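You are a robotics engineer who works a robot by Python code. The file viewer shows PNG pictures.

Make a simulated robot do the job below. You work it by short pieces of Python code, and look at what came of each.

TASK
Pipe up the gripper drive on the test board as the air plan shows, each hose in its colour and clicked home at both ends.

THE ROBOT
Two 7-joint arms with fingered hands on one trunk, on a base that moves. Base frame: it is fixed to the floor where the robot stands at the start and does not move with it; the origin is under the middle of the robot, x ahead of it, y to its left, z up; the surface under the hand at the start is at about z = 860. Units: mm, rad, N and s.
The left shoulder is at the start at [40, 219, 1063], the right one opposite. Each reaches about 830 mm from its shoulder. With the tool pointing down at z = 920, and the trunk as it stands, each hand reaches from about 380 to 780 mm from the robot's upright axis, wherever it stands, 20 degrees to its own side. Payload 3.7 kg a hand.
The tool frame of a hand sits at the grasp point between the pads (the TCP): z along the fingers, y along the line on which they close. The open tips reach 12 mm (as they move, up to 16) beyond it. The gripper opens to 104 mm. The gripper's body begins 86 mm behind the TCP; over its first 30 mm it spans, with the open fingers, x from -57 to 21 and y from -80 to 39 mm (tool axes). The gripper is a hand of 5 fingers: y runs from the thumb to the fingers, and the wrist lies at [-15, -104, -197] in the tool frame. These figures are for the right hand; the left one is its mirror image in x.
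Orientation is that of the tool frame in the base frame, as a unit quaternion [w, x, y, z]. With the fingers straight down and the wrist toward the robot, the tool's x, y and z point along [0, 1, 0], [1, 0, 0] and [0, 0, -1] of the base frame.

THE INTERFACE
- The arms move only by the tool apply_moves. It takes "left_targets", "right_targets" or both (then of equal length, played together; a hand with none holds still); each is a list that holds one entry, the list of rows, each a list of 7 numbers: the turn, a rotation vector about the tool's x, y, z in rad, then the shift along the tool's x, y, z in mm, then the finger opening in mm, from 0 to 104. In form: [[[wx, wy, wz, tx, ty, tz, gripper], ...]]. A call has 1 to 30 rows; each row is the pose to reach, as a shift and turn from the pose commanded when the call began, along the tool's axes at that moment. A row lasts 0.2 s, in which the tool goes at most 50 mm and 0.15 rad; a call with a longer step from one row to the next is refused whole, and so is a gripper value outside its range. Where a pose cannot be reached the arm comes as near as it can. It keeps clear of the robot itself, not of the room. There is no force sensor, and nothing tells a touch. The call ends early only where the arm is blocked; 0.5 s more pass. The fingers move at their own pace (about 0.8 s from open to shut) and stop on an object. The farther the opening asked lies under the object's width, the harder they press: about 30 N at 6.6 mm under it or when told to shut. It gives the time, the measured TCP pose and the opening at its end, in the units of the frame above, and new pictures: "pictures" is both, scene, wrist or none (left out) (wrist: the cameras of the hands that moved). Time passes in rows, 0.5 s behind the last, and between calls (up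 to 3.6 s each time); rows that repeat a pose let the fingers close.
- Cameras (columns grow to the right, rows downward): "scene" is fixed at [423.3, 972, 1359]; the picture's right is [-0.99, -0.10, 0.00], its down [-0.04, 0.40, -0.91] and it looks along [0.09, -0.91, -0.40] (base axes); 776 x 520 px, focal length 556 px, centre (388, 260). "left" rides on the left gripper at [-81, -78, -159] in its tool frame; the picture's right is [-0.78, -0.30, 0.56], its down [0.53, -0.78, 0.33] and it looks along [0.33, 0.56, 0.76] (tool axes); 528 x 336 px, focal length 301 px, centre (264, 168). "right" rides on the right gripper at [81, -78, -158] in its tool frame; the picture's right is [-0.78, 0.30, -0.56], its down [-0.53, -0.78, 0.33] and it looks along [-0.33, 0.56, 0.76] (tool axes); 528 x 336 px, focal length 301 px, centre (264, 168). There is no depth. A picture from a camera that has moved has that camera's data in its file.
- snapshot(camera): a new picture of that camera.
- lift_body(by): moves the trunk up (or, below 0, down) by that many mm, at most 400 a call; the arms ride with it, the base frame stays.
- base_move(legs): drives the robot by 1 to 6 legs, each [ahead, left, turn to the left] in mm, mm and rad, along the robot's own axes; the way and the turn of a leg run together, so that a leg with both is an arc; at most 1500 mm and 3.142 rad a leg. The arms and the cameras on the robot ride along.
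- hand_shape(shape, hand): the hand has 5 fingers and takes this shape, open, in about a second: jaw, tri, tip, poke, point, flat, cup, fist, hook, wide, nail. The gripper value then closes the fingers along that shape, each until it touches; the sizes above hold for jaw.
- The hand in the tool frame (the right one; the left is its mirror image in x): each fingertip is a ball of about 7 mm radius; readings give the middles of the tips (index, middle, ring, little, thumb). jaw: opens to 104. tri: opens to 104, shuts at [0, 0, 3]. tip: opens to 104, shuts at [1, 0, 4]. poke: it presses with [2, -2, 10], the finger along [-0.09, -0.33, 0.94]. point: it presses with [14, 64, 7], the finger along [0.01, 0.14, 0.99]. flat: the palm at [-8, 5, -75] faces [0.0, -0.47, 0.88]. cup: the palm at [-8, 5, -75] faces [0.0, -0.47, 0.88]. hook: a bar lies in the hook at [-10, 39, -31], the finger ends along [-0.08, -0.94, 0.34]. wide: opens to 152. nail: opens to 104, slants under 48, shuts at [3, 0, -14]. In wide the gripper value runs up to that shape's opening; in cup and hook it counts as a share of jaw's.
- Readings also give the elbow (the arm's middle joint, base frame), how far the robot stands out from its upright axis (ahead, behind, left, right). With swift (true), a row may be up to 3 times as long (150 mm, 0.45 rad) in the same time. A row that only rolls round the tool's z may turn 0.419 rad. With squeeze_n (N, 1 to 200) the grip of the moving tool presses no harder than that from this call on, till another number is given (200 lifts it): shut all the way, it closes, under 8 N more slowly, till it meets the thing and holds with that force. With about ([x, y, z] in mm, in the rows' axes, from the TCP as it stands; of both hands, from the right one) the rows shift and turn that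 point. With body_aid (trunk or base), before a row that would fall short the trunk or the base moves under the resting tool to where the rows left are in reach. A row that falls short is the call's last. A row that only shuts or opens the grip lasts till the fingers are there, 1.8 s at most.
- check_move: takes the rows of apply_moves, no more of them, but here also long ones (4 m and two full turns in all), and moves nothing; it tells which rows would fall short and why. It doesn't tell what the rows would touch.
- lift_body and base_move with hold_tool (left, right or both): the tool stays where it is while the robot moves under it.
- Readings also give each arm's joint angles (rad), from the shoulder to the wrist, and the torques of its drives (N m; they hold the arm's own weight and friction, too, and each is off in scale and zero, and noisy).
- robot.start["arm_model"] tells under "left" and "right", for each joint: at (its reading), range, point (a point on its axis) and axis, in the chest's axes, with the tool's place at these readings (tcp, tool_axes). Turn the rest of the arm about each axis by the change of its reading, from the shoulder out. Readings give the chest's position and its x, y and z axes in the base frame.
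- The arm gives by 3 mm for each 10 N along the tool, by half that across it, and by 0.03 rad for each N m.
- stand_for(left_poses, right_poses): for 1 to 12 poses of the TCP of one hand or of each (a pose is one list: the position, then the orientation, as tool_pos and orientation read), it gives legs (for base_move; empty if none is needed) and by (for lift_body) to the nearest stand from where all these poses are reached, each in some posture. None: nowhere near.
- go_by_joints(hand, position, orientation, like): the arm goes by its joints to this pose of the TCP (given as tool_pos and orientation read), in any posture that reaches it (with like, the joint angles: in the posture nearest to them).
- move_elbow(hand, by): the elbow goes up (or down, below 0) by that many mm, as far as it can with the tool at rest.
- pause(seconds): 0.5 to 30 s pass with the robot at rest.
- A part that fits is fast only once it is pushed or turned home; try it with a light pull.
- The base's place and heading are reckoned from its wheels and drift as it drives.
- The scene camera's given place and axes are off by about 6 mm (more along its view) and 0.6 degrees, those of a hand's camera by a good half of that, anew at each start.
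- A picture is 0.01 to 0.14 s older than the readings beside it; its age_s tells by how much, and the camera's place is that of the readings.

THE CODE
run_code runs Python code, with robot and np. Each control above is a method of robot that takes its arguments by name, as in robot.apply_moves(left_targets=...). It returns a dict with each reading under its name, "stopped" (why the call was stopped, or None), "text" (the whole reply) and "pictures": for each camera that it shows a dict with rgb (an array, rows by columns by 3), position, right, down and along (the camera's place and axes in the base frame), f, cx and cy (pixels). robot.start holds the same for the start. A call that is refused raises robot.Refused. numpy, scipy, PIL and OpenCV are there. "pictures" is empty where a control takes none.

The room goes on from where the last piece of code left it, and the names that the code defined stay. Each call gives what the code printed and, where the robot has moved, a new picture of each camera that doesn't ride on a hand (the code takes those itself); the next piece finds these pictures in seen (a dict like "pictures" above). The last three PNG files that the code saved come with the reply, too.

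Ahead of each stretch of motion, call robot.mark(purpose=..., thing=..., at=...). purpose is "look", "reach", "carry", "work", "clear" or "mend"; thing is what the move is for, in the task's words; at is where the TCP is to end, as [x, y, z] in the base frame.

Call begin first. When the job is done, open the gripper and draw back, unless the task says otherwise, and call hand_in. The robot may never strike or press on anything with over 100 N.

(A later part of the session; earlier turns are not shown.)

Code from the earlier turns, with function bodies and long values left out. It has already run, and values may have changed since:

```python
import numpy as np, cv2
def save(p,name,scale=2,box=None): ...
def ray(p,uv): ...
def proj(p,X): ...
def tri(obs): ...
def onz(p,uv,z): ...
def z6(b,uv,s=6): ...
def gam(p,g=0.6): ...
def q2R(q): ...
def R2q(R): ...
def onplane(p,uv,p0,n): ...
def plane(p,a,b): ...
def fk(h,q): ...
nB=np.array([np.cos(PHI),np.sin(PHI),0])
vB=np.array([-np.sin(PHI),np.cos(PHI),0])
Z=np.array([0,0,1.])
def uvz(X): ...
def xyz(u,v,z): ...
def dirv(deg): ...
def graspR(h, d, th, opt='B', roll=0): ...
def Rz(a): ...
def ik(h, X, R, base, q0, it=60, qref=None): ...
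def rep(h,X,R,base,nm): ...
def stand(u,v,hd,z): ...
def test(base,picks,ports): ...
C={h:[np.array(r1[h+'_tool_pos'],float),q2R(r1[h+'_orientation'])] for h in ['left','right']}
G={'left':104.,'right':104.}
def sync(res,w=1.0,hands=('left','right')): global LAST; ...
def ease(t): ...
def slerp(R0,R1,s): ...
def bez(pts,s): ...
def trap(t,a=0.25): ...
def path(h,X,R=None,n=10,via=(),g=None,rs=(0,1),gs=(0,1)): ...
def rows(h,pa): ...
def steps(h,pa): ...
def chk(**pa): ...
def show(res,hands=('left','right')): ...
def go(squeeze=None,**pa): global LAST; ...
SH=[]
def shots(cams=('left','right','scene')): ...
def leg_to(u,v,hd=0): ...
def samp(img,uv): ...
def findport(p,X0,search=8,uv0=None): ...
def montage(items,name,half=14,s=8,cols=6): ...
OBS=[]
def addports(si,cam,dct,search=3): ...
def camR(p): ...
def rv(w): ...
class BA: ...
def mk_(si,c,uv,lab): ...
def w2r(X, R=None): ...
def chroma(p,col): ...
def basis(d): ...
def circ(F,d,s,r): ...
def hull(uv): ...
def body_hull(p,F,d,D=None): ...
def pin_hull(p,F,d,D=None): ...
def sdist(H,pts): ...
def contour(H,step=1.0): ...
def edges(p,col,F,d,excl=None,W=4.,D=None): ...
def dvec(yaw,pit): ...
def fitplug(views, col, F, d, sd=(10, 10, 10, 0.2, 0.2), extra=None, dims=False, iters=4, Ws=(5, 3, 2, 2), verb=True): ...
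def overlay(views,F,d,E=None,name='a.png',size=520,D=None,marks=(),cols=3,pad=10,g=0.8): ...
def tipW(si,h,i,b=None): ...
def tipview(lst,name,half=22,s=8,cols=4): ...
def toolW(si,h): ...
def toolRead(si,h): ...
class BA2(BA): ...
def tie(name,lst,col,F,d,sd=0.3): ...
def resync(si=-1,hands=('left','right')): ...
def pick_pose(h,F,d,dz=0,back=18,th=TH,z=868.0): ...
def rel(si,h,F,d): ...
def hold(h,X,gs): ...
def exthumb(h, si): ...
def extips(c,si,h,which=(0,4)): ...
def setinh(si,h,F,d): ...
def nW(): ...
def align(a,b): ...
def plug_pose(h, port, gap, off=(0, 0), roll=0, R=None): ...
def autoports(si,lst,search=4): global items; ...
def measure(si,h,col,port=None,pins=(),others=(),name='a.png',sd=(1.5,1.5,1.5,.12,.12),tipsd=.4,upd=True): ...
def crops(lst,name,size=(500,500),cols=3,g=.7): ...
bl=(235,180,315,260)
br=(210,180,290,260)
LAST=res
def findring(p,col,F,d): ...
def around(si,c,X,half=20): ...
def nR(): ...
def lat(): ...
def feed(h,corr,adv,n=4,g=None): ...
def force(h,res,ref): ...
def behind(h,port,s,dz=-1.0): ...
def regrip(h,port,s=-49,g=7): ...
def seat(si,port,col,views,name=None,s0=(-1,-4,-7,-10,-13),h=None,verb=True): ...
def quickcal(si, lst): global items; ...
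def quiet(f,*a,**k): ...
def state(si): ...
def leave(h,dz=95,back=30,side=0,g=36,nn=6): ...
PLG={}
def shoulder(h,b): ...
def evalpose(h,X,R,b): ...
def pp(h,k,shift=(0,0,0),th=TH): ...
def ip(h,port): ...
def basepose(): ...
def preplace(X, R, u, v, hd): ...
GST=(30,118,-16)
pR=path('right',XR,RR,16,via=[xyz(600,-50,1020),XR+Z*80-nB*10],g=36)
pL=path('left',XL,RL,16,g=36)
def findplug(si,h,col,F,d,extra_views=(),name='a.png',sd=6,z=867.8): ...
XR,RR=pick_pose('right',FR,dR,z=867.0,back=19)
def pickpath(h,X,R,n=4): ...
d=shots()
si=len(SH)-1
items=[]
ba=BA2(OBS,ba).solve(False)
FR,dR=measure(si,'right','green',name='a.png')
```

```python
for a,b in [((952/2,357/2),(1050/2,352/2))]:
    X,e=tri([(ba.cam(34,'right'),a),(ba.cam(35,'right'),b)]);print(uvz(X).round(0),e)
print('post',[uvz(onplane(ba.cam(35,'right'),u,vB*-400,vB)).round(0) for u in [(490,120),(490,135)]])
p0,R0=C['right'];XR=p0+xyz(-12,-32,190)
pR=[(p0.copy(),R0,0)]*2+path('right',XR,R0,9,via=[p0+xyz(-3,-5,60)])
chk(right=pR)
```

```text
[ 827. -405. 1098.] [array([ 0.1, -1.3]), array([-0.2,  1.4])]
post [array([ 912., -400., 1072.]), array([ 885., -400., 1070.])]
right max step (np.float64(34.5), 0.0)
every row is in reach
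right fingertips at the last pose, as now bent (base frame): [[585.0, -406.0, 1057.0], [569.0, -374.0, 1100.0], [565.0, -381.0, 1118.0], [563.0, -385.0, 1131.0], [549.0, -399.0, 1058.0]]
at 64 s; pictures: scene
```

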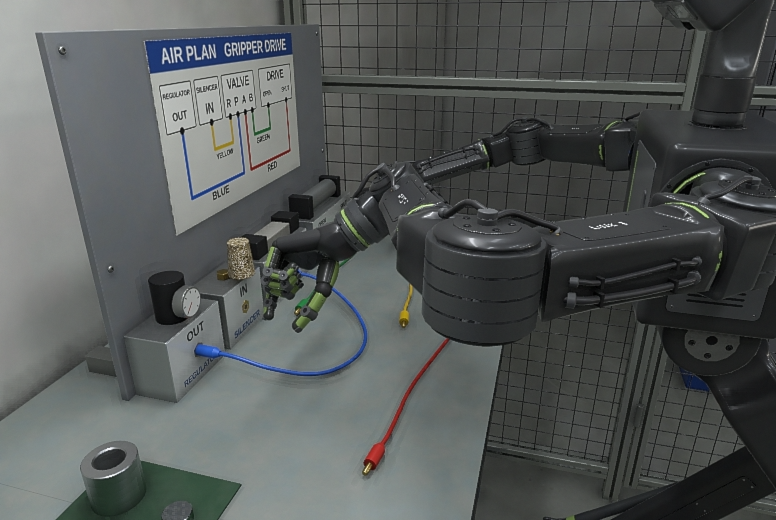

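```python
def gripped(res,h):
    t=res[h+'_fingertips'];return t[0][1]-t[4][1]
res=go(squeeze=10,right=[(p0.copy(),R0,0)]);print(gripped(res,'right'))
if 22<gripped(res,'right')<28.5:
    robot.mark(purpose='carry',thing='green hose',at=XR.tolist())
    res=go(squeeze=10,right=path('right',XR,R0,9,via=[p0+xyz(-3,-5,60)]))
d=shots();save(d['right'],'r.png',2);save(d['left'],'l.png',2);save(d['scene'],'s.png',4,(200,100,480,380))
```

```text
stopped: None t 64.8 base [38.3, 193.3, -0.181] chest [40.4, 196.7, 1153.8] out [685.0, 349.0, 498.0, 500.0]
left uvz [548.1 453.8 998.4] dev uvz [-0.4  0.  -0.5] rot [-0.     0.002  0.   ] w 35.9 elbow [ 277.  635. 1172.] q [ 1.66  0.8  -1.68  1.97  0.68 -1.53  0.64] 
    tips [0.3, 24.5, 3.6] [-0.6, -26.6, 2.9]
right uvz [ 643.6 -257.3  871.9] dev uvz [ 0.  -0.   1.4] rot [-0.     0.     0.002] w 9.5 elbow [ 272. -233. 1111.] q [ 1.4   0.8  -1.7   1.21  0.55 -1.06  0.57] 
    tips [0.7, 12.3, 4.5] [0.1, -15.4, 2.9]
27.700000000000003
stopped: None t 67.1 base [38.3, 193.3, -0.181] chest [40.0, 196.6, 1157.6] out [675.0, 346.0, 497.0, 523.0]
left uvz [548.2 453.5 998.4] dev uvz [-0.2 -0.3 -0.5] rot [-0.     0.002  0.   ] w 35.9 elbow [ 276.  634. 1177.] q [ 1.66  0.8  -1.68  1.97  0.67 -1.53  0.65] 
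    tips [0.3, 24.5, 3.6] [-0.6, -26.6, 2.9]
right uvz [ 632.2 -291.1 1060.8] dev uvz [ 0.6 -1.7  0.3] rot [-0.003  0.002 -0.003] w 8.9 elbow [ 247. -257. 1183.] q [ 1.68  0.92 -1.55  1.3   0.75 -1.28  0.2 ] 
    tips [0.7, 12.3, 4.5] [0.1, -15.4, 2.9]
shot 36
at 67 s; pictures: scene, r.png, l.png, s.png
```

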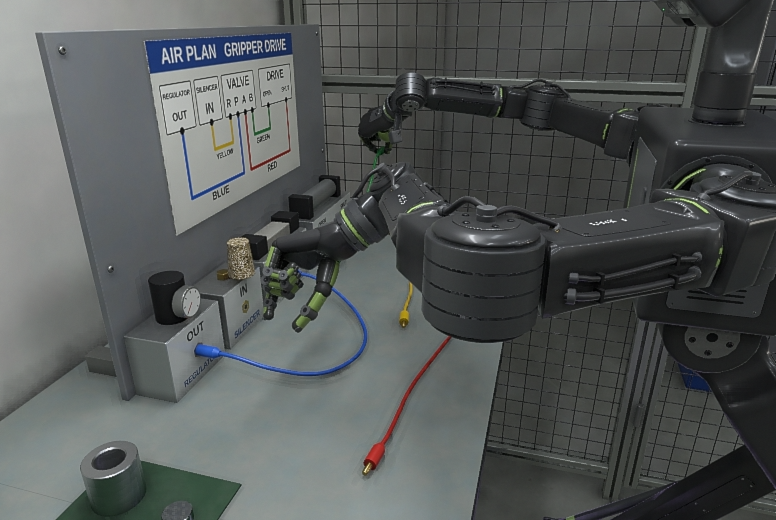

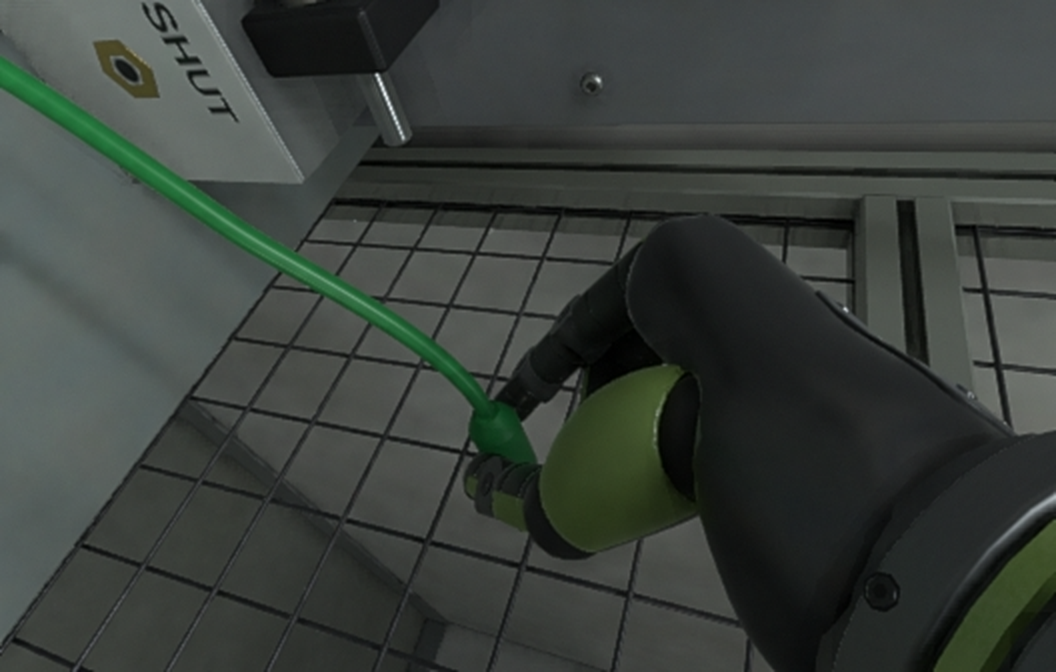

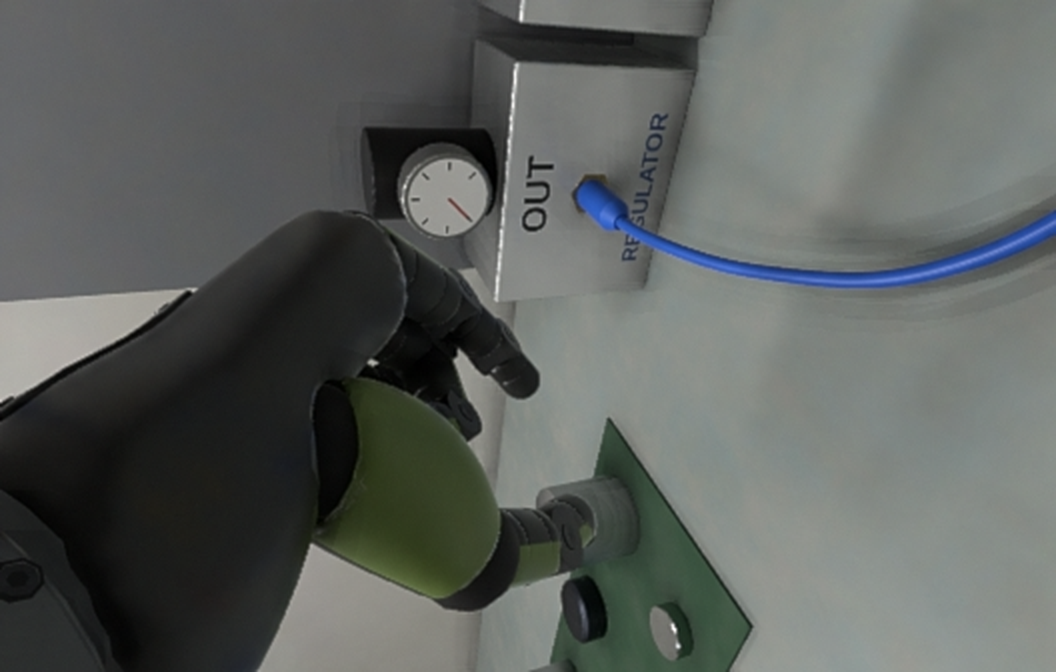

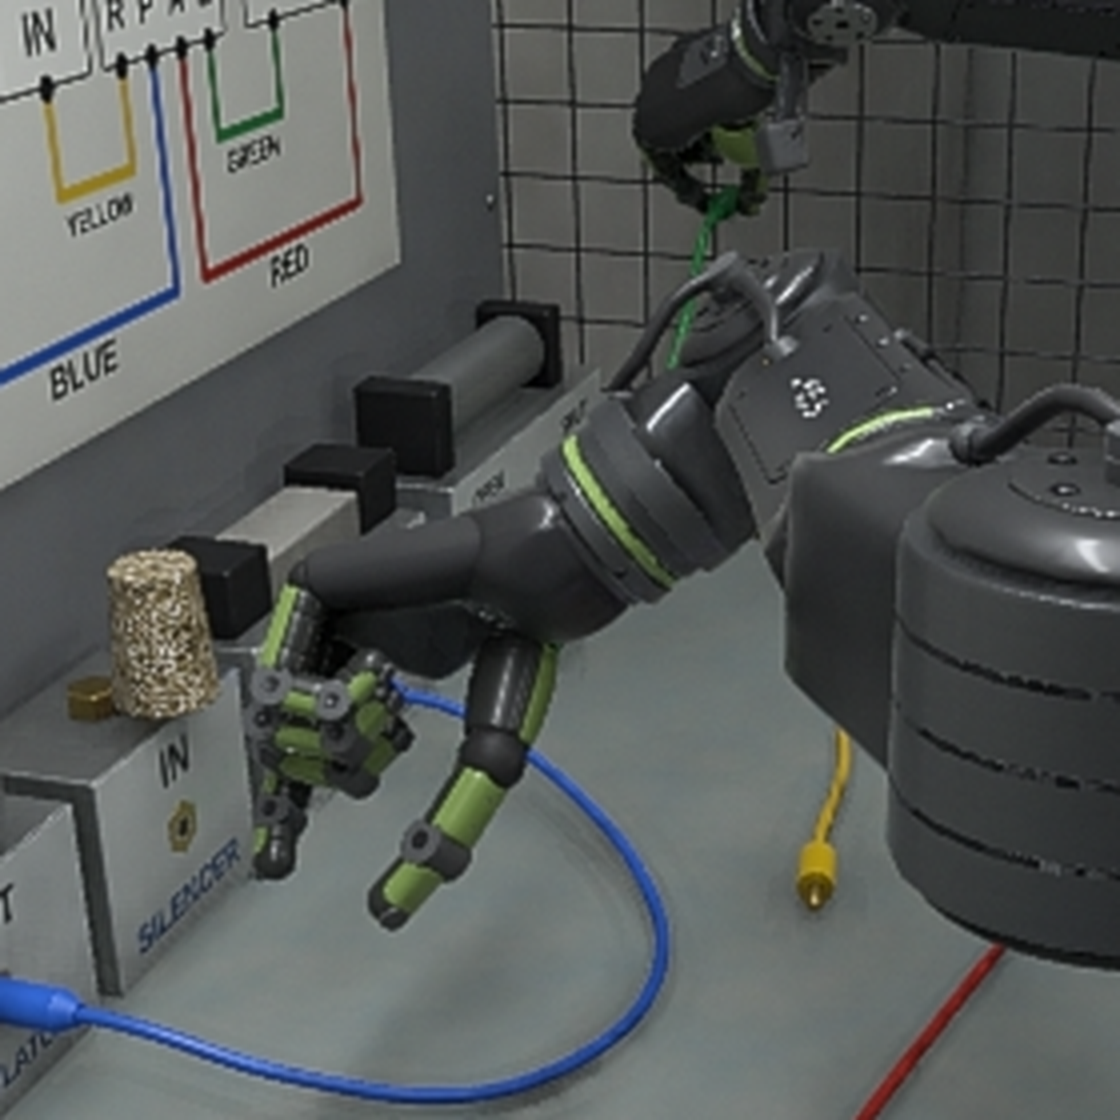

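```python
robot.mark(purpose='reach',thing='green hose',at=xyz(640,75,871).tolist())
leg=leg_to(*GST);print(leg)
res=robot.base_move(legs=[leg],hold_tool='right');STAND=2
sync(res);show(res)
d=shots();si=len(SH)-1;save(d['right'],'r.png',2);save(d['left'],'l.png',2);save(d['scene'],'s.png',4,(200,100,480,380))
```

```text
[38.202826991765114, -74.73007671884754, -0.28063958715250015]
stopped: None t 70.2 base [48.4, 114.7, -0.474] chest [51.5, 113.4, 1154.1] out [727.0, 348.0, 499.0, 397.0]
left uvz [623.1 206.  999.6] dev uvz [-0.  0.  0.] rot [-0. -0. -0.] w 35.9 elbow [ 416.  459. 1177.] q [ 1.66  0.8  -1.68  1.98  0.68 -1.53  0.64] 
    tips [0.3, 24.5, 3.6] [-0.6, -26.6, 2.9]
right uvz [ 626.9 -297.5 1060.7] dev uvz [0. 0. 0.] rot [-0.  0.  0.] w 8.9 elbow [ 250. -291. 1192.] q [ 1.7   0.42 -1.58  1.19  0.77 -1.34  0.3 ] 
    tips [0.7, 12.3, 4.5] [0.1, -15.4, 2.9]
shot 37
at 70 s; pictures: scene, r.png, l.png, s.png
```

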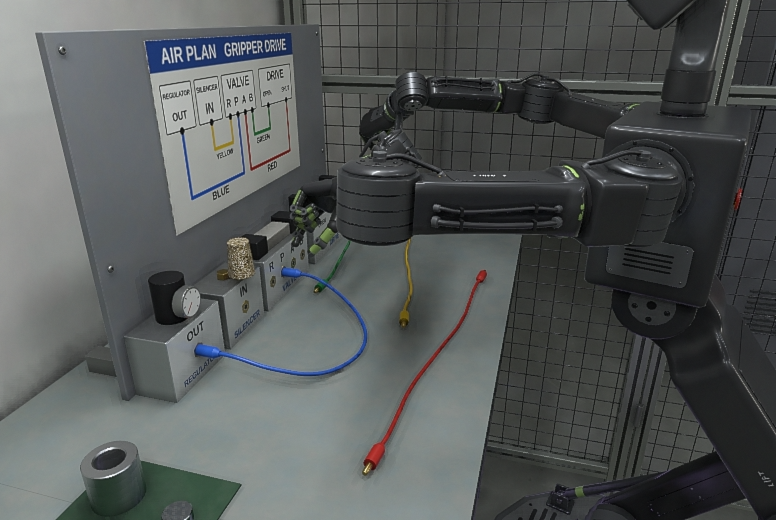

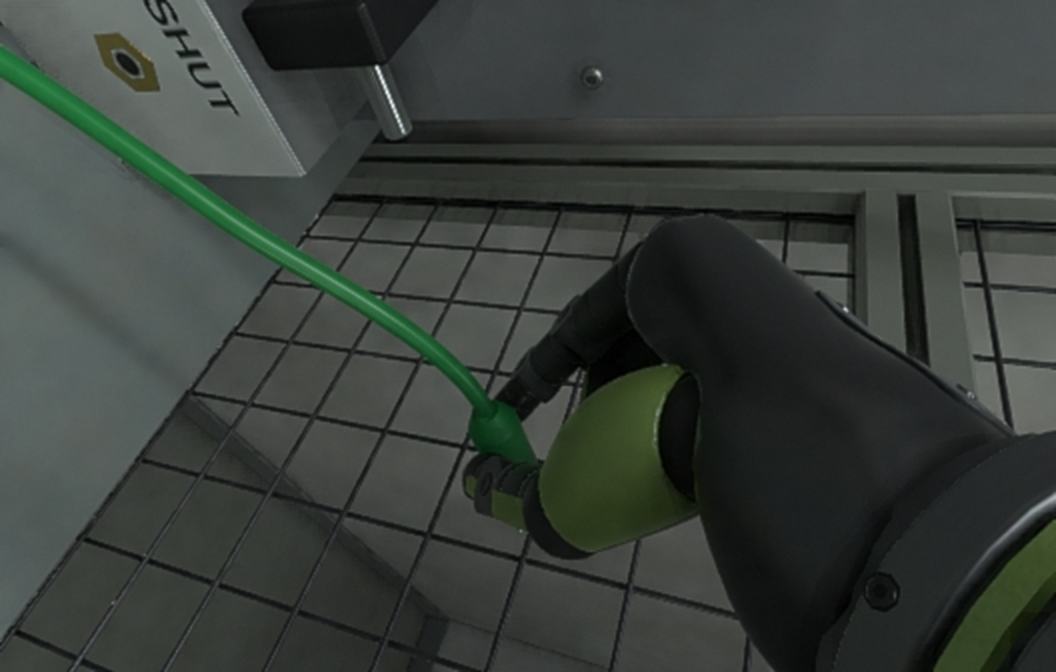

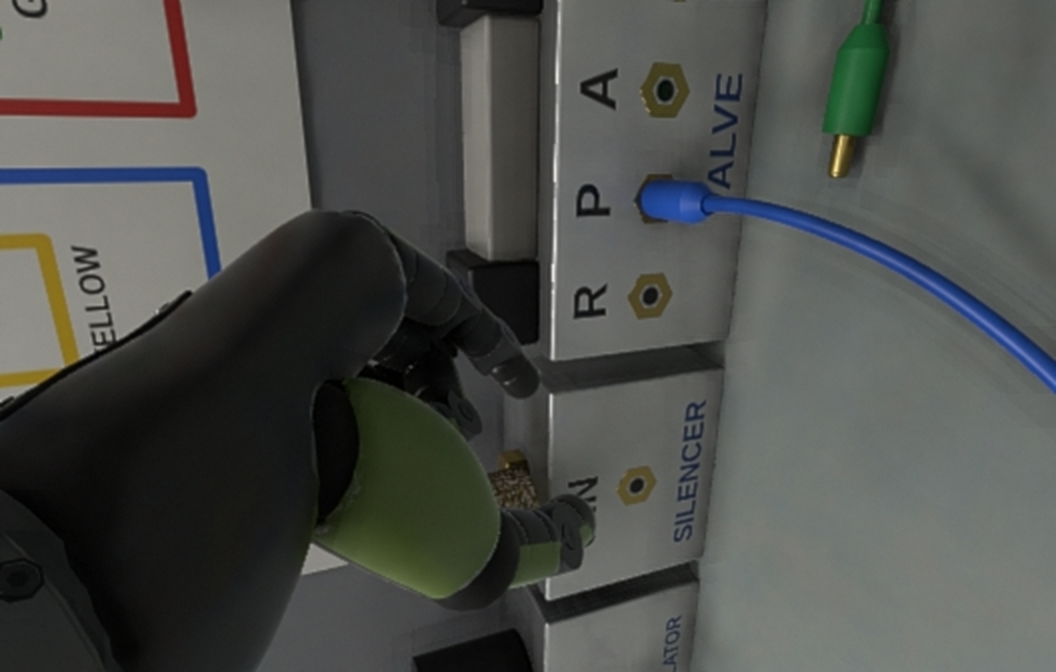

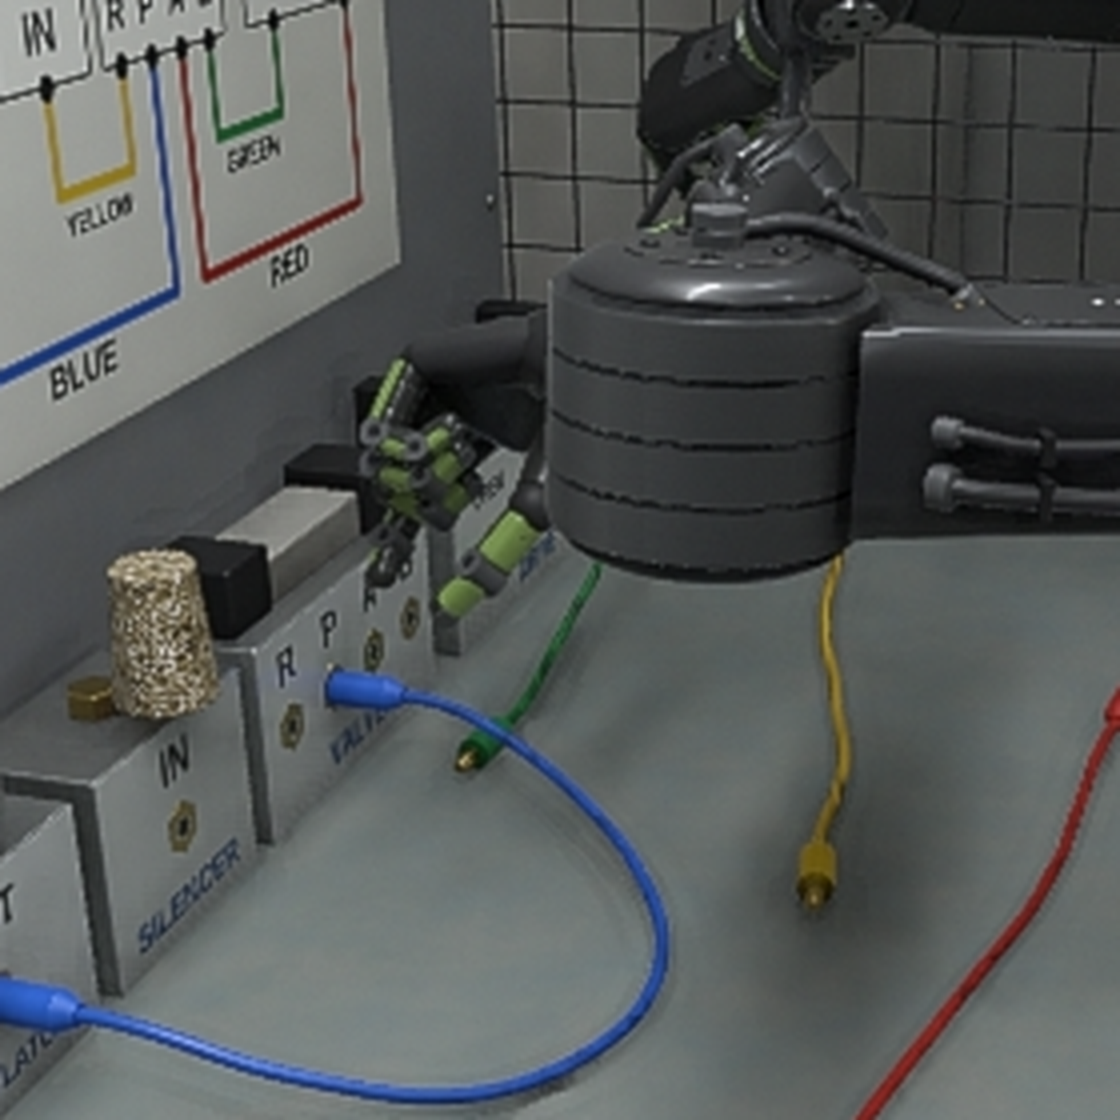

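```python
import time
items=[];t0=time.time()
for c,k,uv in [('left','A',(332.5,45)),('left','R',(325,148)),('left','IN',(318.5,243)),('right','SHUT',(63.5,31.5))]:
    p=ba.cam(si,c);u=findport(p,ba.pt(k),3,uv);OBS.append((si,c,k,u));items.append((p,u,f'{k} {np.round(u-proj(p,ba.pt(k)),1)}'))
montage(items,'c.png',half=20,s=6)
ba=BA2(OBS,ba).solve();print(time.time()-t0)
c=ba.cam(si,'left');f,b=onz(c,(423.5,66),868),onz(c,(435,12),868);print(uvz(f),uvz(b))
FL,dL=findplug(si,'left','green',f,(f-b)/np.linalg.norm(f-b),extra_views=[(ba.cam(si,'scene'),None)],sd=3)
```

```text
rms 0.36 big []
left [-0.7588  1.0615  2.7981 -0.002   0.0005 -0.0036] +- [0.6265 0.5054 0.7561 0.0015 0.0011 0.0009]
leftk [0.0001 0.    ] +- [0.0017 0.003 ]
right [ 4.3635  2.0406 -5.9682 -0.0007 -0.0027 -0.0005] +- [0.6214 0.4202 0.5643 0.0013 0.0011 0.0009]
rightk [-0.0011  0.    ] +- [0.0017 0.003 ]
scene [-1.5184  0.355  -3.2766  0.0061  0.0059  0.0063] +- [1.3363 1.0529 1.2547 0.0008 0.0013 0.0017]
('st', 1) [-0.1292  0.6085  0.0024] +- [0.5198 0.5896 0.0012]
('st', 2) [0.7521 5.3537 0.0055] +- [0.7055 0.7225 0.002 ]
board [702.2218  -0.0035 909.572 ] +- [0.524  0.0014 0.5413]
v [ 434.8016  295.0764  192.8112  147.8548  102.9731   58.0463  -54.4446 -194.518 ] +- [0.5588 0.5057 0.4993 0.5016 0.5015 0.5035 0.5322 0.6133]
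bLmid [558.1524 466.0219 868.1549] +- [0.7554 0.8718 0.727 ]
bRmid [592.7826 -92.9982 867.9502] +- [0.6052 0.5982 0.6619]
bRtip [ 594.8349 -119.8638  866.8237] +- [1.0326 0.7647 3.5819]
dotOPEN [ 761.3709 -118.0486 1205.4559] +- [0.9052 0.5752 0.682 ]
dotSHUT [ 745.9322 -196.3422 1205.8942] +- [1.0224 0.7119 0.7296]
gLtip [675.1324 103.4515 868.4433] +- [0.6355 0.5661 0.8194]
plan [ 823.1438  208.5638 1054.1038] +- [0.7878 0.6203 0.7339]
rLmid [490.9815 451.6209 868.5154] +- [0.7542 0.932  0.7428]
screw [ 849.9568  345.8926 1059.1591] +- [0.8036 0.675  0.6966]
tipoff [ 0.5164 -0.105   0.4019] +- [0.3879 0.2057 0.6129]
10.307322978973389
[643.4772 119.7559 868.    ] [641.0727  84.1757 868.    ]
green front [655.26   1.51 867.89] uvz [644.12 120.34 867.89] yaw 75.2 pitch -0.0 sig [0.28 0.14 0.28] [0.6 0.6] n [133, 18] rms [np.float64(0.18), np.float64(1.07)] []
at 70 s; pictures: c.png, a.png
```

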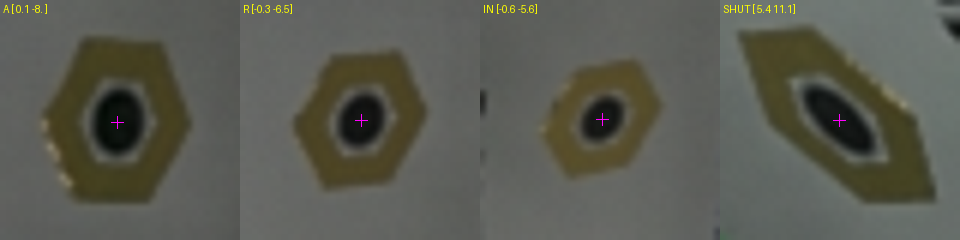

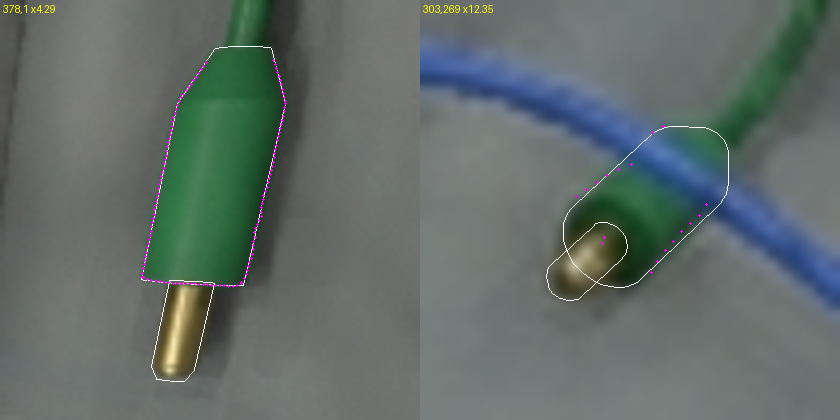

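```python
resync()
XL,RL=pick_pose('left',FL,dL,dz=35,z=867.0,back=19)
pL=path('left',XL,RL,8,via=[XL+Z*95-nB*12],rs=(0,.85));print(steps('left',pL))
robot.mark(purpose='reach',thing='green hose',at=XL.tolist())
res=go(left=pL);d=shots();si=len(SH)-1;save(d['left'],'l.png',2)
FL2,dL2=findplug(si,'left','green',FL,dL,sd=2)
```

```text
(np.float64(29.8), 0.104)
stopped: None t 72.1 base [48.4, 114.8, -0.473] chest [51.7, 112.1, 1155.5] out [727.0, 347.0, 316.0, 399.0]
left uvz [642.4  91.5 905.6] dev uvz [-0.1 -0.2  0.4] rot [-0.001 -0.004 -0.001] w 35.9 elbow [ 438.  255. 1117.] q [ 1.45  0.15 -1.7   1.18  0.65 -1.78  0.98] 
    tips [0.3, 24.5, 3.6] [-0.6, -26.6, 2.9]
right uvz [ 626.8 -298.3 1061. ] dev uvz [-0.8 -1.1  0.5] rot [-0.    -0.    -0.002] w 8.9 elbow [ 256. -292. 1196.] q [ 1.7   0.42 -1.58  1.2   0.77 -1.34  0.31] 
    tips [0.7, 12.3, 4.5] [0.1, -15.4, 2.9]
shot 38
green front [655.89   2.15 867.65] uvz [644.63 121.08 867.65] yaw 74.2 pitch -0.5 sig [0.36 0.5  0.26] [0.5 0.5] n [98] rms [np.float64(0.21)] []
at 72 s; pictures: scene, l.png, a.png
```

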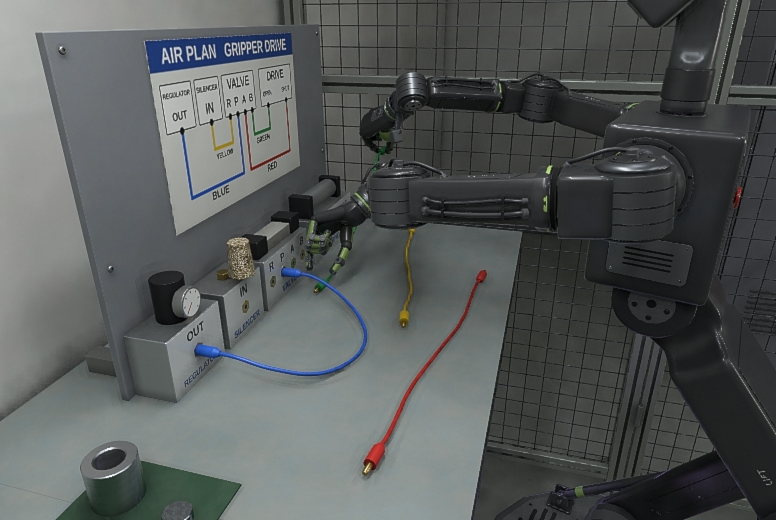

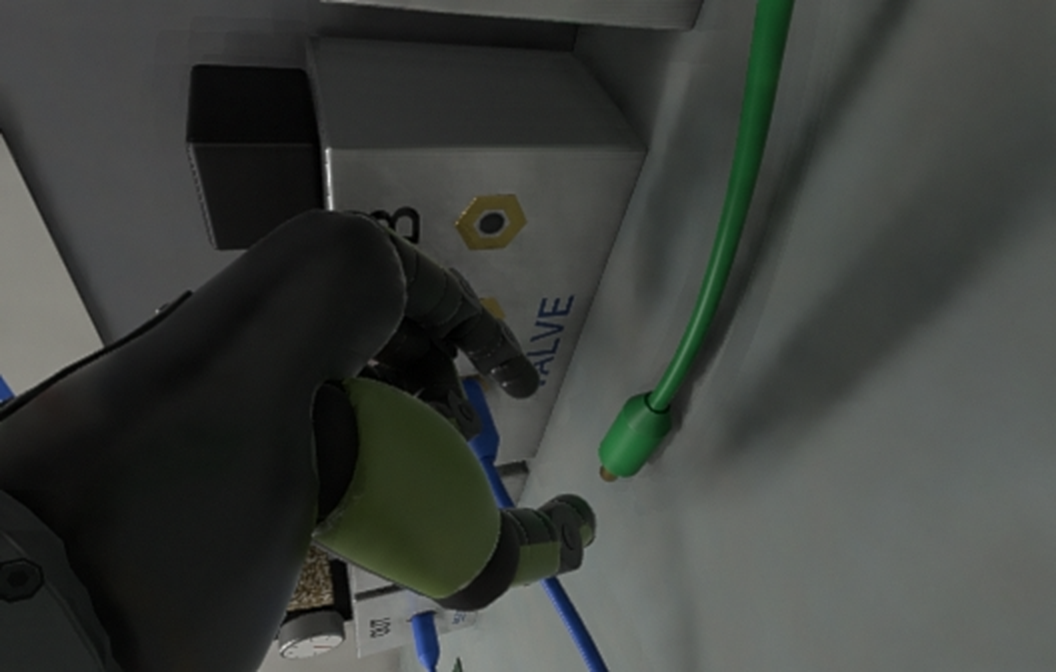

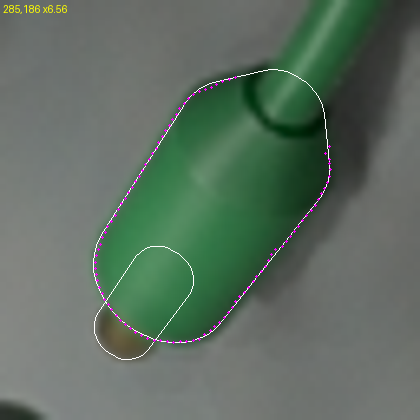

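```python
resync(hands=('left',));FLm=(FL+FL2)/2
XL,RL=pick_pose('left',FLm,(dL+dL2)/2,z=867.0,back=19)
robot.mark(purpose='reach',thing='green hose',at=XL.tolist())
def pickpath(h,X,R,n=3):
    return path(h,X,R,n,via=[X+Z*18],g=27)+[(X.copy(),R,0)]*4
res=go(squeeze=10,left=pickpath('left',XL,RL));print(gripped(res,'left'))
d=shots();si=len(SH)-1
setinh(si,'left',FLm,dL2);FL,dL=measure(si,'left','green',name='a.png',sd=(.8,.8,.5,.06,.03));print(rel(si,'left',FL,dL))
FR,dR=measure(si,'right','green',name='b.png',sd=(1,1,1,.06,.06));print(rel(si,'right',FR,dR))
```

```text
stopped: None t 74.3 base [48.4, 114.8, -0.473] chest [51.5, 112.2, 1155.5] out [727.0, 347.0, 313.0, 399.0]
left uvz [641.8  91.5 872.9] dev uvz [-0.6 -0.5  2.7] rot [0.001 0.005 0.   ] w 15.2 elbow [ 434.  254. 1098.] q [ 1.39  0.14 -1.71  1.14  0.62 -1.74  1.  ] 
    tips [-0.2, 14.7, 3.7] [0.4, -13.5, 2.9]
right uvz [ 626.9 -298.1 1060.9] dev uvz [-0.7 -1.   0.4] rot [-0.001  0.    -0.001] w 8.9 elbow [ 256. -292. 1196.] q [ 1.7   0.42 -1.58  1.2   0.77 -1.34  0.31] 
    tips [0.7, 12.3, 4.5] [0.1, -15.4, 2.9]
28.2
shot 39
left in hand [13.22  0.13 17.46] [0.737 0.01  0.676]
green front [656.68   1.45 868.55] uvz [645.53 120.53 868.55] yaw 74.7 pitch 0.1 sig [0.55 0.65 0.31] [0.9 0.6] n [36] rms [np.float64(0.23)] []
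  ring [278.4 206.5] 0.46 extra res [-1.1 -0.2]
left in hand [13.68  1.29 16.82] [0.744 0.001 0.668]
[array([-19.2, -13.3,  -0.2]), array([-19.3,  14.7,   0.9])]
green front [ 562.15 -420.05 1056.98] uvz [ 629.02 -311.12 1056.98] yaw -101.1 pitch 1.3 sig [0.62 0.85 0.5 ] [1.6 1.3] n [51] rms [np.float64(0.18)] []
  ring [241.9 203.7] 0 extra res []
right in hand [-12.68  -1.82  15.9 ] [-0.757 -0.008  0.653]
[array([-17.8,  13.9,  -0.8]), array([-18.2, -13.6,   0.9])]
at 74 s; pictures: scene, a.png, b.png
```

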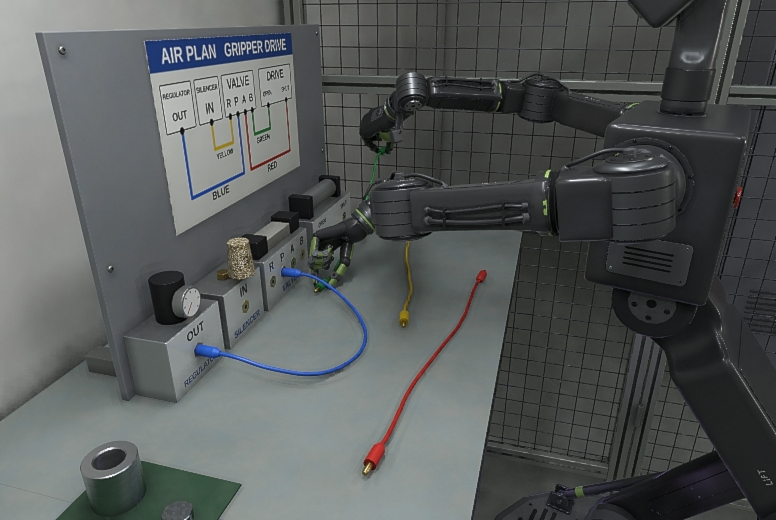

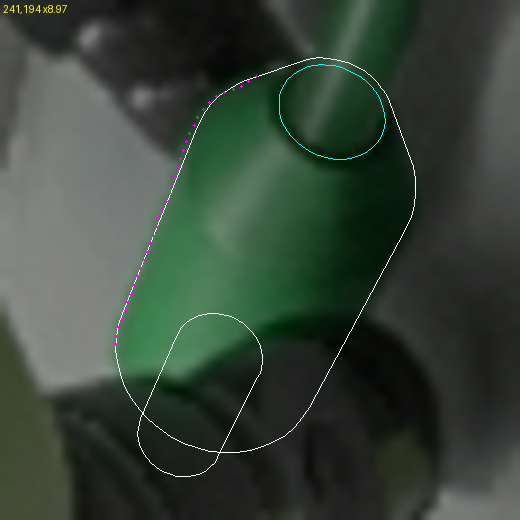

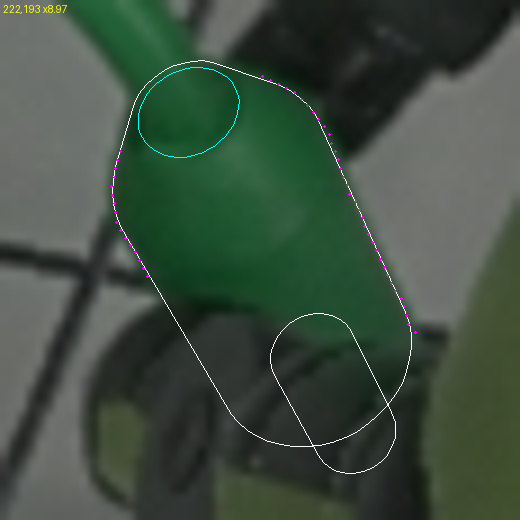

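```python
HS=np.array([[0,14,3,8],[0,-14,3,8],[3,28,-20,10],[8,30,-65,13],[-11,32,-31,9],[-28,31,-34,9],[-42,20,-43,9],[-38,2,-41,8],[-15,5,-95,32],[-35,5,-90,22],[-15,-40,-125,40],[0,-25,-25,11],[5,-40,-75,22],[-15,-70,-153,48],[-15,-104,-197,55],[81,-78,-158,28],[-24,0,25,4]],float)
def spheres(h,X,R):
    s=HS.copy()
    if h=='left': s[:,0]*=-1
    Rs,ts=ba.stT(STAND);return (Rs@(np.array(X)[:,None]+R@s[:,:3].T)).T+ts,s[:,3]
def curbase():
    x,y,a=LAST['robot x, y, heading'];c=LAST['chest position'];return (c[0],c[1],a,c[2])
def clearance(pL,pR,b=None,verbose=True):
    b=b or curbase();rowsout=[]
    for i in range(len(pL)):
        o=[]
        Sx={}
        for h,pa in (('left',pL),('right',pR)):
            Pw,rad=spheres(h,*pa[i][:2]);Sx[h]=(Pw,rad);U=np.array([uvz(p) for p in Pw])
            def box(u0,z1): return np.hypot(np.maximum(u0-U[:,0],0),np.maximum(U[:,2]-z1,0))-rad
            sil=np.hypot(np.maximum(np.hypot(U[:,0]-702,U[:,1]-295)-20,0),np.maximum(np.maximum(964-U[:,2],U[:,2]-1028),0))-rad
            o+=[min(box(702,956).min(),box(708,1003).min(),(772-U[:,0]-rad).min()),sil.min(),(U[2:-1,2]-rad[2:-1]-860).min()]
        D=np.linalg.norm(Sx['left'][0][:,None]-Sx['right'][0][None],axis=2)-Sx['left'][1][:,None]-Sx['right'][1][None]
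        eR=evalpose('right',*pR[i][:2],b);eL=evalpose('left',*pL[i][:2],b)
        rowsout.append([*uvz(pL[i][0]),*uvz(pR[i][0]),*o,D.min(),uvz(eR[2])[1],eL[0],eR[0],eL[3]*100,eR[3]*100,np.linalg.norm(pL[i][0]-pR[i][0])])
    A=np.array(rowsout)
    if verbose:
        print('   L uvz        R uvz       | L board sil table | R board sil table | hands elbowR reachL reachR bendL bendR span')
        with np.printoptions(precision=0,linewidth=200): print(A[::2] if len(A)%2 else A[1::2])
    return A
resync(hands=('right',))
XL,RL=w2r(*plug_pose('left','B',10));XR,RR=w2r(*plug_pose('right','OPEN',10))
l0,r0=C['left'][0],C['right'][0]
pL=path('left',XL,RL,21,via=[l0+xyz(-5,-35,70),XL+xyz(-60,15,25)],rs=(.08,.9))
pR=path('right',XR,RR,21,via=[xyz(640,-170,1020),XR+xyz(-45,-10,30)],rs=(.2,1))
A=clearance(pL,pR);chk(left=pL,right=pR)
```

```text
L uvz        R uvz       | L board sil table | R board sil table | hands elbowR reachL reachR bendL bendR span
[[ 642.   91.  872.  628. -296. 1060.   20.  173.   14.   75.  405.  202.   64. -290.  537.  530.  168.  129.  431.]
 [ 641.   87.  881.  629. -278. 1053.   21.  174.   24.   69.  387.  196.   40. -282.  533.  528.  168.  132.  403.]
 [ 638.   79.  897.  631. -242. 1040.   25.  174.   40.   58.  353.  183.    9. -267.  513.  525.  166.  136.  352.]
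 [ 632.   72.  913.  630. -199. 1020.   33.  177.   56.   47.  326.  163.  -10. -262.  479.  511.  158.  133.  291.]
 [ 627.   67.  923.  629. -161.  999.   44.  182.   66.   46.  328.  142.   -6. -272.  446.  489.  146.  121.  240.]
 [ 623.   64.  928.  628. -127.  978.   47.  189.   71.   47.  330.  120.   25. -284.  420.  473.  129.  103.  197.]
 [ 623.   61.  929.  630.  -99.  957.   43.  197.   71.   41.  310.  100.   38. -293.  407.  470.  107.   82.  163.]
 [ 628.   59.  925.  634.  -78.  938.   36.  184.   68.   32.  298.   81.   28. -296.  409.  480.   82.   62.  138.]
 [ 639.   56.  920.  643.  -65.  923.   24.  161.   62.   20.  295.   66.   24. -291.  425.  506.   65.   53.  121.]
 [ 649.   53.  915.  651.  -61.  916.   13.  146.   58.   11.  292.   59.   26. -280.  439.  532.   59.   61.  114.]
 [ 654.   52.  913.  654.  -60.  913.    9.  143.   56.    8.  291.   57.   26. -274.  443.  542.   58.   67.  112.]]
left max step (np.float64(9.8), 0.115)
right max step (np.float64(23.9), 0.125)
every row is in reach
left fingertips at the last pose, as now bent (base frame): [[651.0, -83.0, 910.0], [624.0, -59.0, 957.0], [631.0, -57.0, 975.0], [636.0, -57.0, 987.0], [656.0, -55.0, 911.0]]
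right fingertips at the last pose, as now bent (base frame): [[636.0, -166.0, 908.0], [600.0, -174.0, 961.0], [608.0, -178.0, 978.0], [613.0, -180.0, 989.0], [630.0, -193.0, 910.0]]
at 74 s; pictures: scene
```

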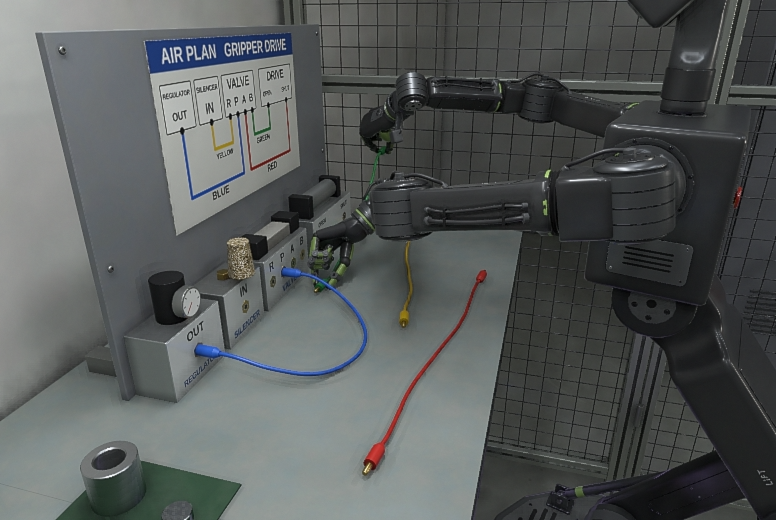

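```python
def path(h,X,R=None,n=10,via=(),g=None,rs=(0,1),gs=(0,1),ts=(0,1)):
    p0,R0=C[h];R=R0 if R is None else R;g=G[h] if g is None else g;out=[]
    w=lambda t,a:np.clip((t-a[0])/(a[1]-a[0]),0,1)
    for i in range(1,n+1):
        t=i/n;out.append((bez([p0,*via,X],trap(w(t,ts))),slerp(R0,R,trap(w(t,rs),.2)),G[h]+(g-G[h])*w(t,gs)))
    return out
pL=path('left',XL,RL,23,via=[l0+xyz(-5,-25,70),XL+xyz(-60,35,25)],rs=(.04,.68),ts=(0,.9))
pR=path('right',XR,RR,23,via=[xyz(645,-170,1030),XR+xyz(-40,-10,35)],rs=(.36,1),ts=(.14,1))
A=clearance(pL,pR);print(A[:,12].min(),A[:,13].min());chk(left=pL,right=pR)
```

```text
L uvz        R uvz       | L board sil table | R board sil table | hands elbowR reachL reachR bendL bendR span
[[ 642.   92.  872.  628. -298. 1060.   20.  173.   14.   75.  408.  203.   67. -291.  537.  530.  168.  129.  433.]
 [ 641.   88.  881.  628. -298. 1060.   21.  172.   24.   75.  408.  203.   69. -291.  522.  530.  166.  129.  426.]
 [ 638.   83.  898.  629. -290. 1058.   27.  170.   41.   73.  399.  201.   82. -287.  484.  529.  157.  130.  406.]
 [ 632.   79.  914.  631. -262. 1050.   37.  172.   56.   65.  371.  193.   88. -274.  446.  529.  144.  134.  367.]
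 [ 626.   77.  923.  633. -217. 1033.   44.  177.   66.   52.  328.  176.   69. -253.  416.  526.  126.  138.  314.]
 [ 623.   75.  928.  633. -174. 1013.   43.  185.   71.   42.  310.  155.   49. -254.  399.  509.  103.  132.  264.]
 [ 623.   72.  928.  632. -137.  990.   40.  173.   71.   44.  323.  133.   59. -269.  399.  485.   77.  115.  218.]
 [ 629.   67.  925.  632. -105.  967.   34.  156.   68.   42.  312.  110.   70. -281.  413.  474.   64.   94.  178.]
 [ 640.   60.  919.  636.  -82.  945.   23.  150.   62.   32.  296.   88.   43. -289.  427.  478.   61.   71.  144.]
 [ 650.   54.  914.  643.  -66.  926.   12.  144.   57.   21.  290.   69.   22. -289.  440.  498.   59.   54.  121.]
 [ 654.   52.  913.  651.  -61.  916.    9.  143.   56.   12.  292.   59.   23. -281.  443.  528.   58.   59.  113.]
 [ 654.   52.  913.  654.  -60.  913.    9.  143.   56.    8.  291.   57.   26. -274.  443.  542.   58.   67.  112.]]
20.98447732761231 -290.70986276729315
left max step (np.float64(9.4), 0.126)
right max step (np.float64(25.1), 0.134)
every row is in reach
left fingertips at the last pose, as now bent (base frame): [[651.0, -83.0, 910.0], [624.0, -59.0, 957.0], [631.0, -57.0, 975.0], [636.0, -57.0, 987.0], [656.0, -55.0, 911.0]]
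right fingertips at the last pose, as now bent (base frame): [[636.0, -166.0, 908.0], [600.0, -174.0, 961.0], [608.0, -178.0, 978.0], [613.0, -180.0, 989.0], [630.0, -193.0, 910.0]]
at 74 s; pictures: scene
```

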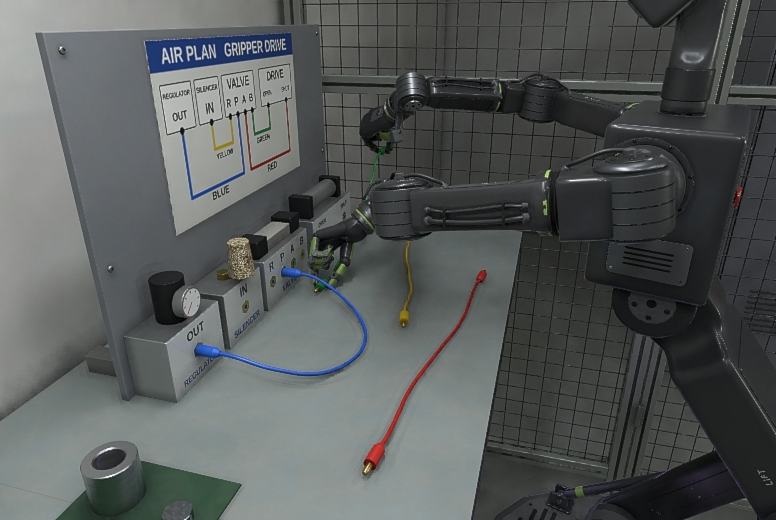

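```python
robot.mark(purpose='carry',thing='green hose',at=XL.tolist())
res=go(squeeze=10,left=pL,right=pR)
d=shots();si=len(SH)-1;save(d['left'],'l.png',2.5);save(d['right'],'r.png',2.5)
crops([around(si,'left',ba.pt('OPEN')-nB*15,30),around(si,'right',ba.pt('B')-nB*15,30),around(si,'scene',ba.pt('B')-nB*15,25),(si,'left',bl),(si,'right',br)],'c.png')
```

```text
stopped: None t 80.0 base [48.4, 114.8, -0.473] chest [51.9, 113.0, 1157.5] out [670.0, 347.0, 475.0, 382.0]
left uvz [652.5  50.5 914.4] dev uvz [-1.1 -1.6  1.5] rot [0.003 0.007 0.002] w 13.4 elbow [ 430.  415. 1168.] q [ 1.63  0.66 -1.93  1.66  0.82 -0.48 -0.  ] 
    tips [-0.2, 14.7, 3.7] [1.0, -13.4, 2.8]
right uvz [652.4 -59.8 912.5] dev uvz [-1.3  0.3 -0.8] rot [ 0.002  0.001 -0.003] w 7.8 elbow [ 261. -277. 1100.] q [ 1.38  0.36 -1.5   1.12  1.91 -0.67 -1.61] 
    tips [0.1, 12.1, 5.0] [1.3, -14.6, 3.1]
shot 40
at 80 s; pictures: scene, l.png, r.png, c.png
```

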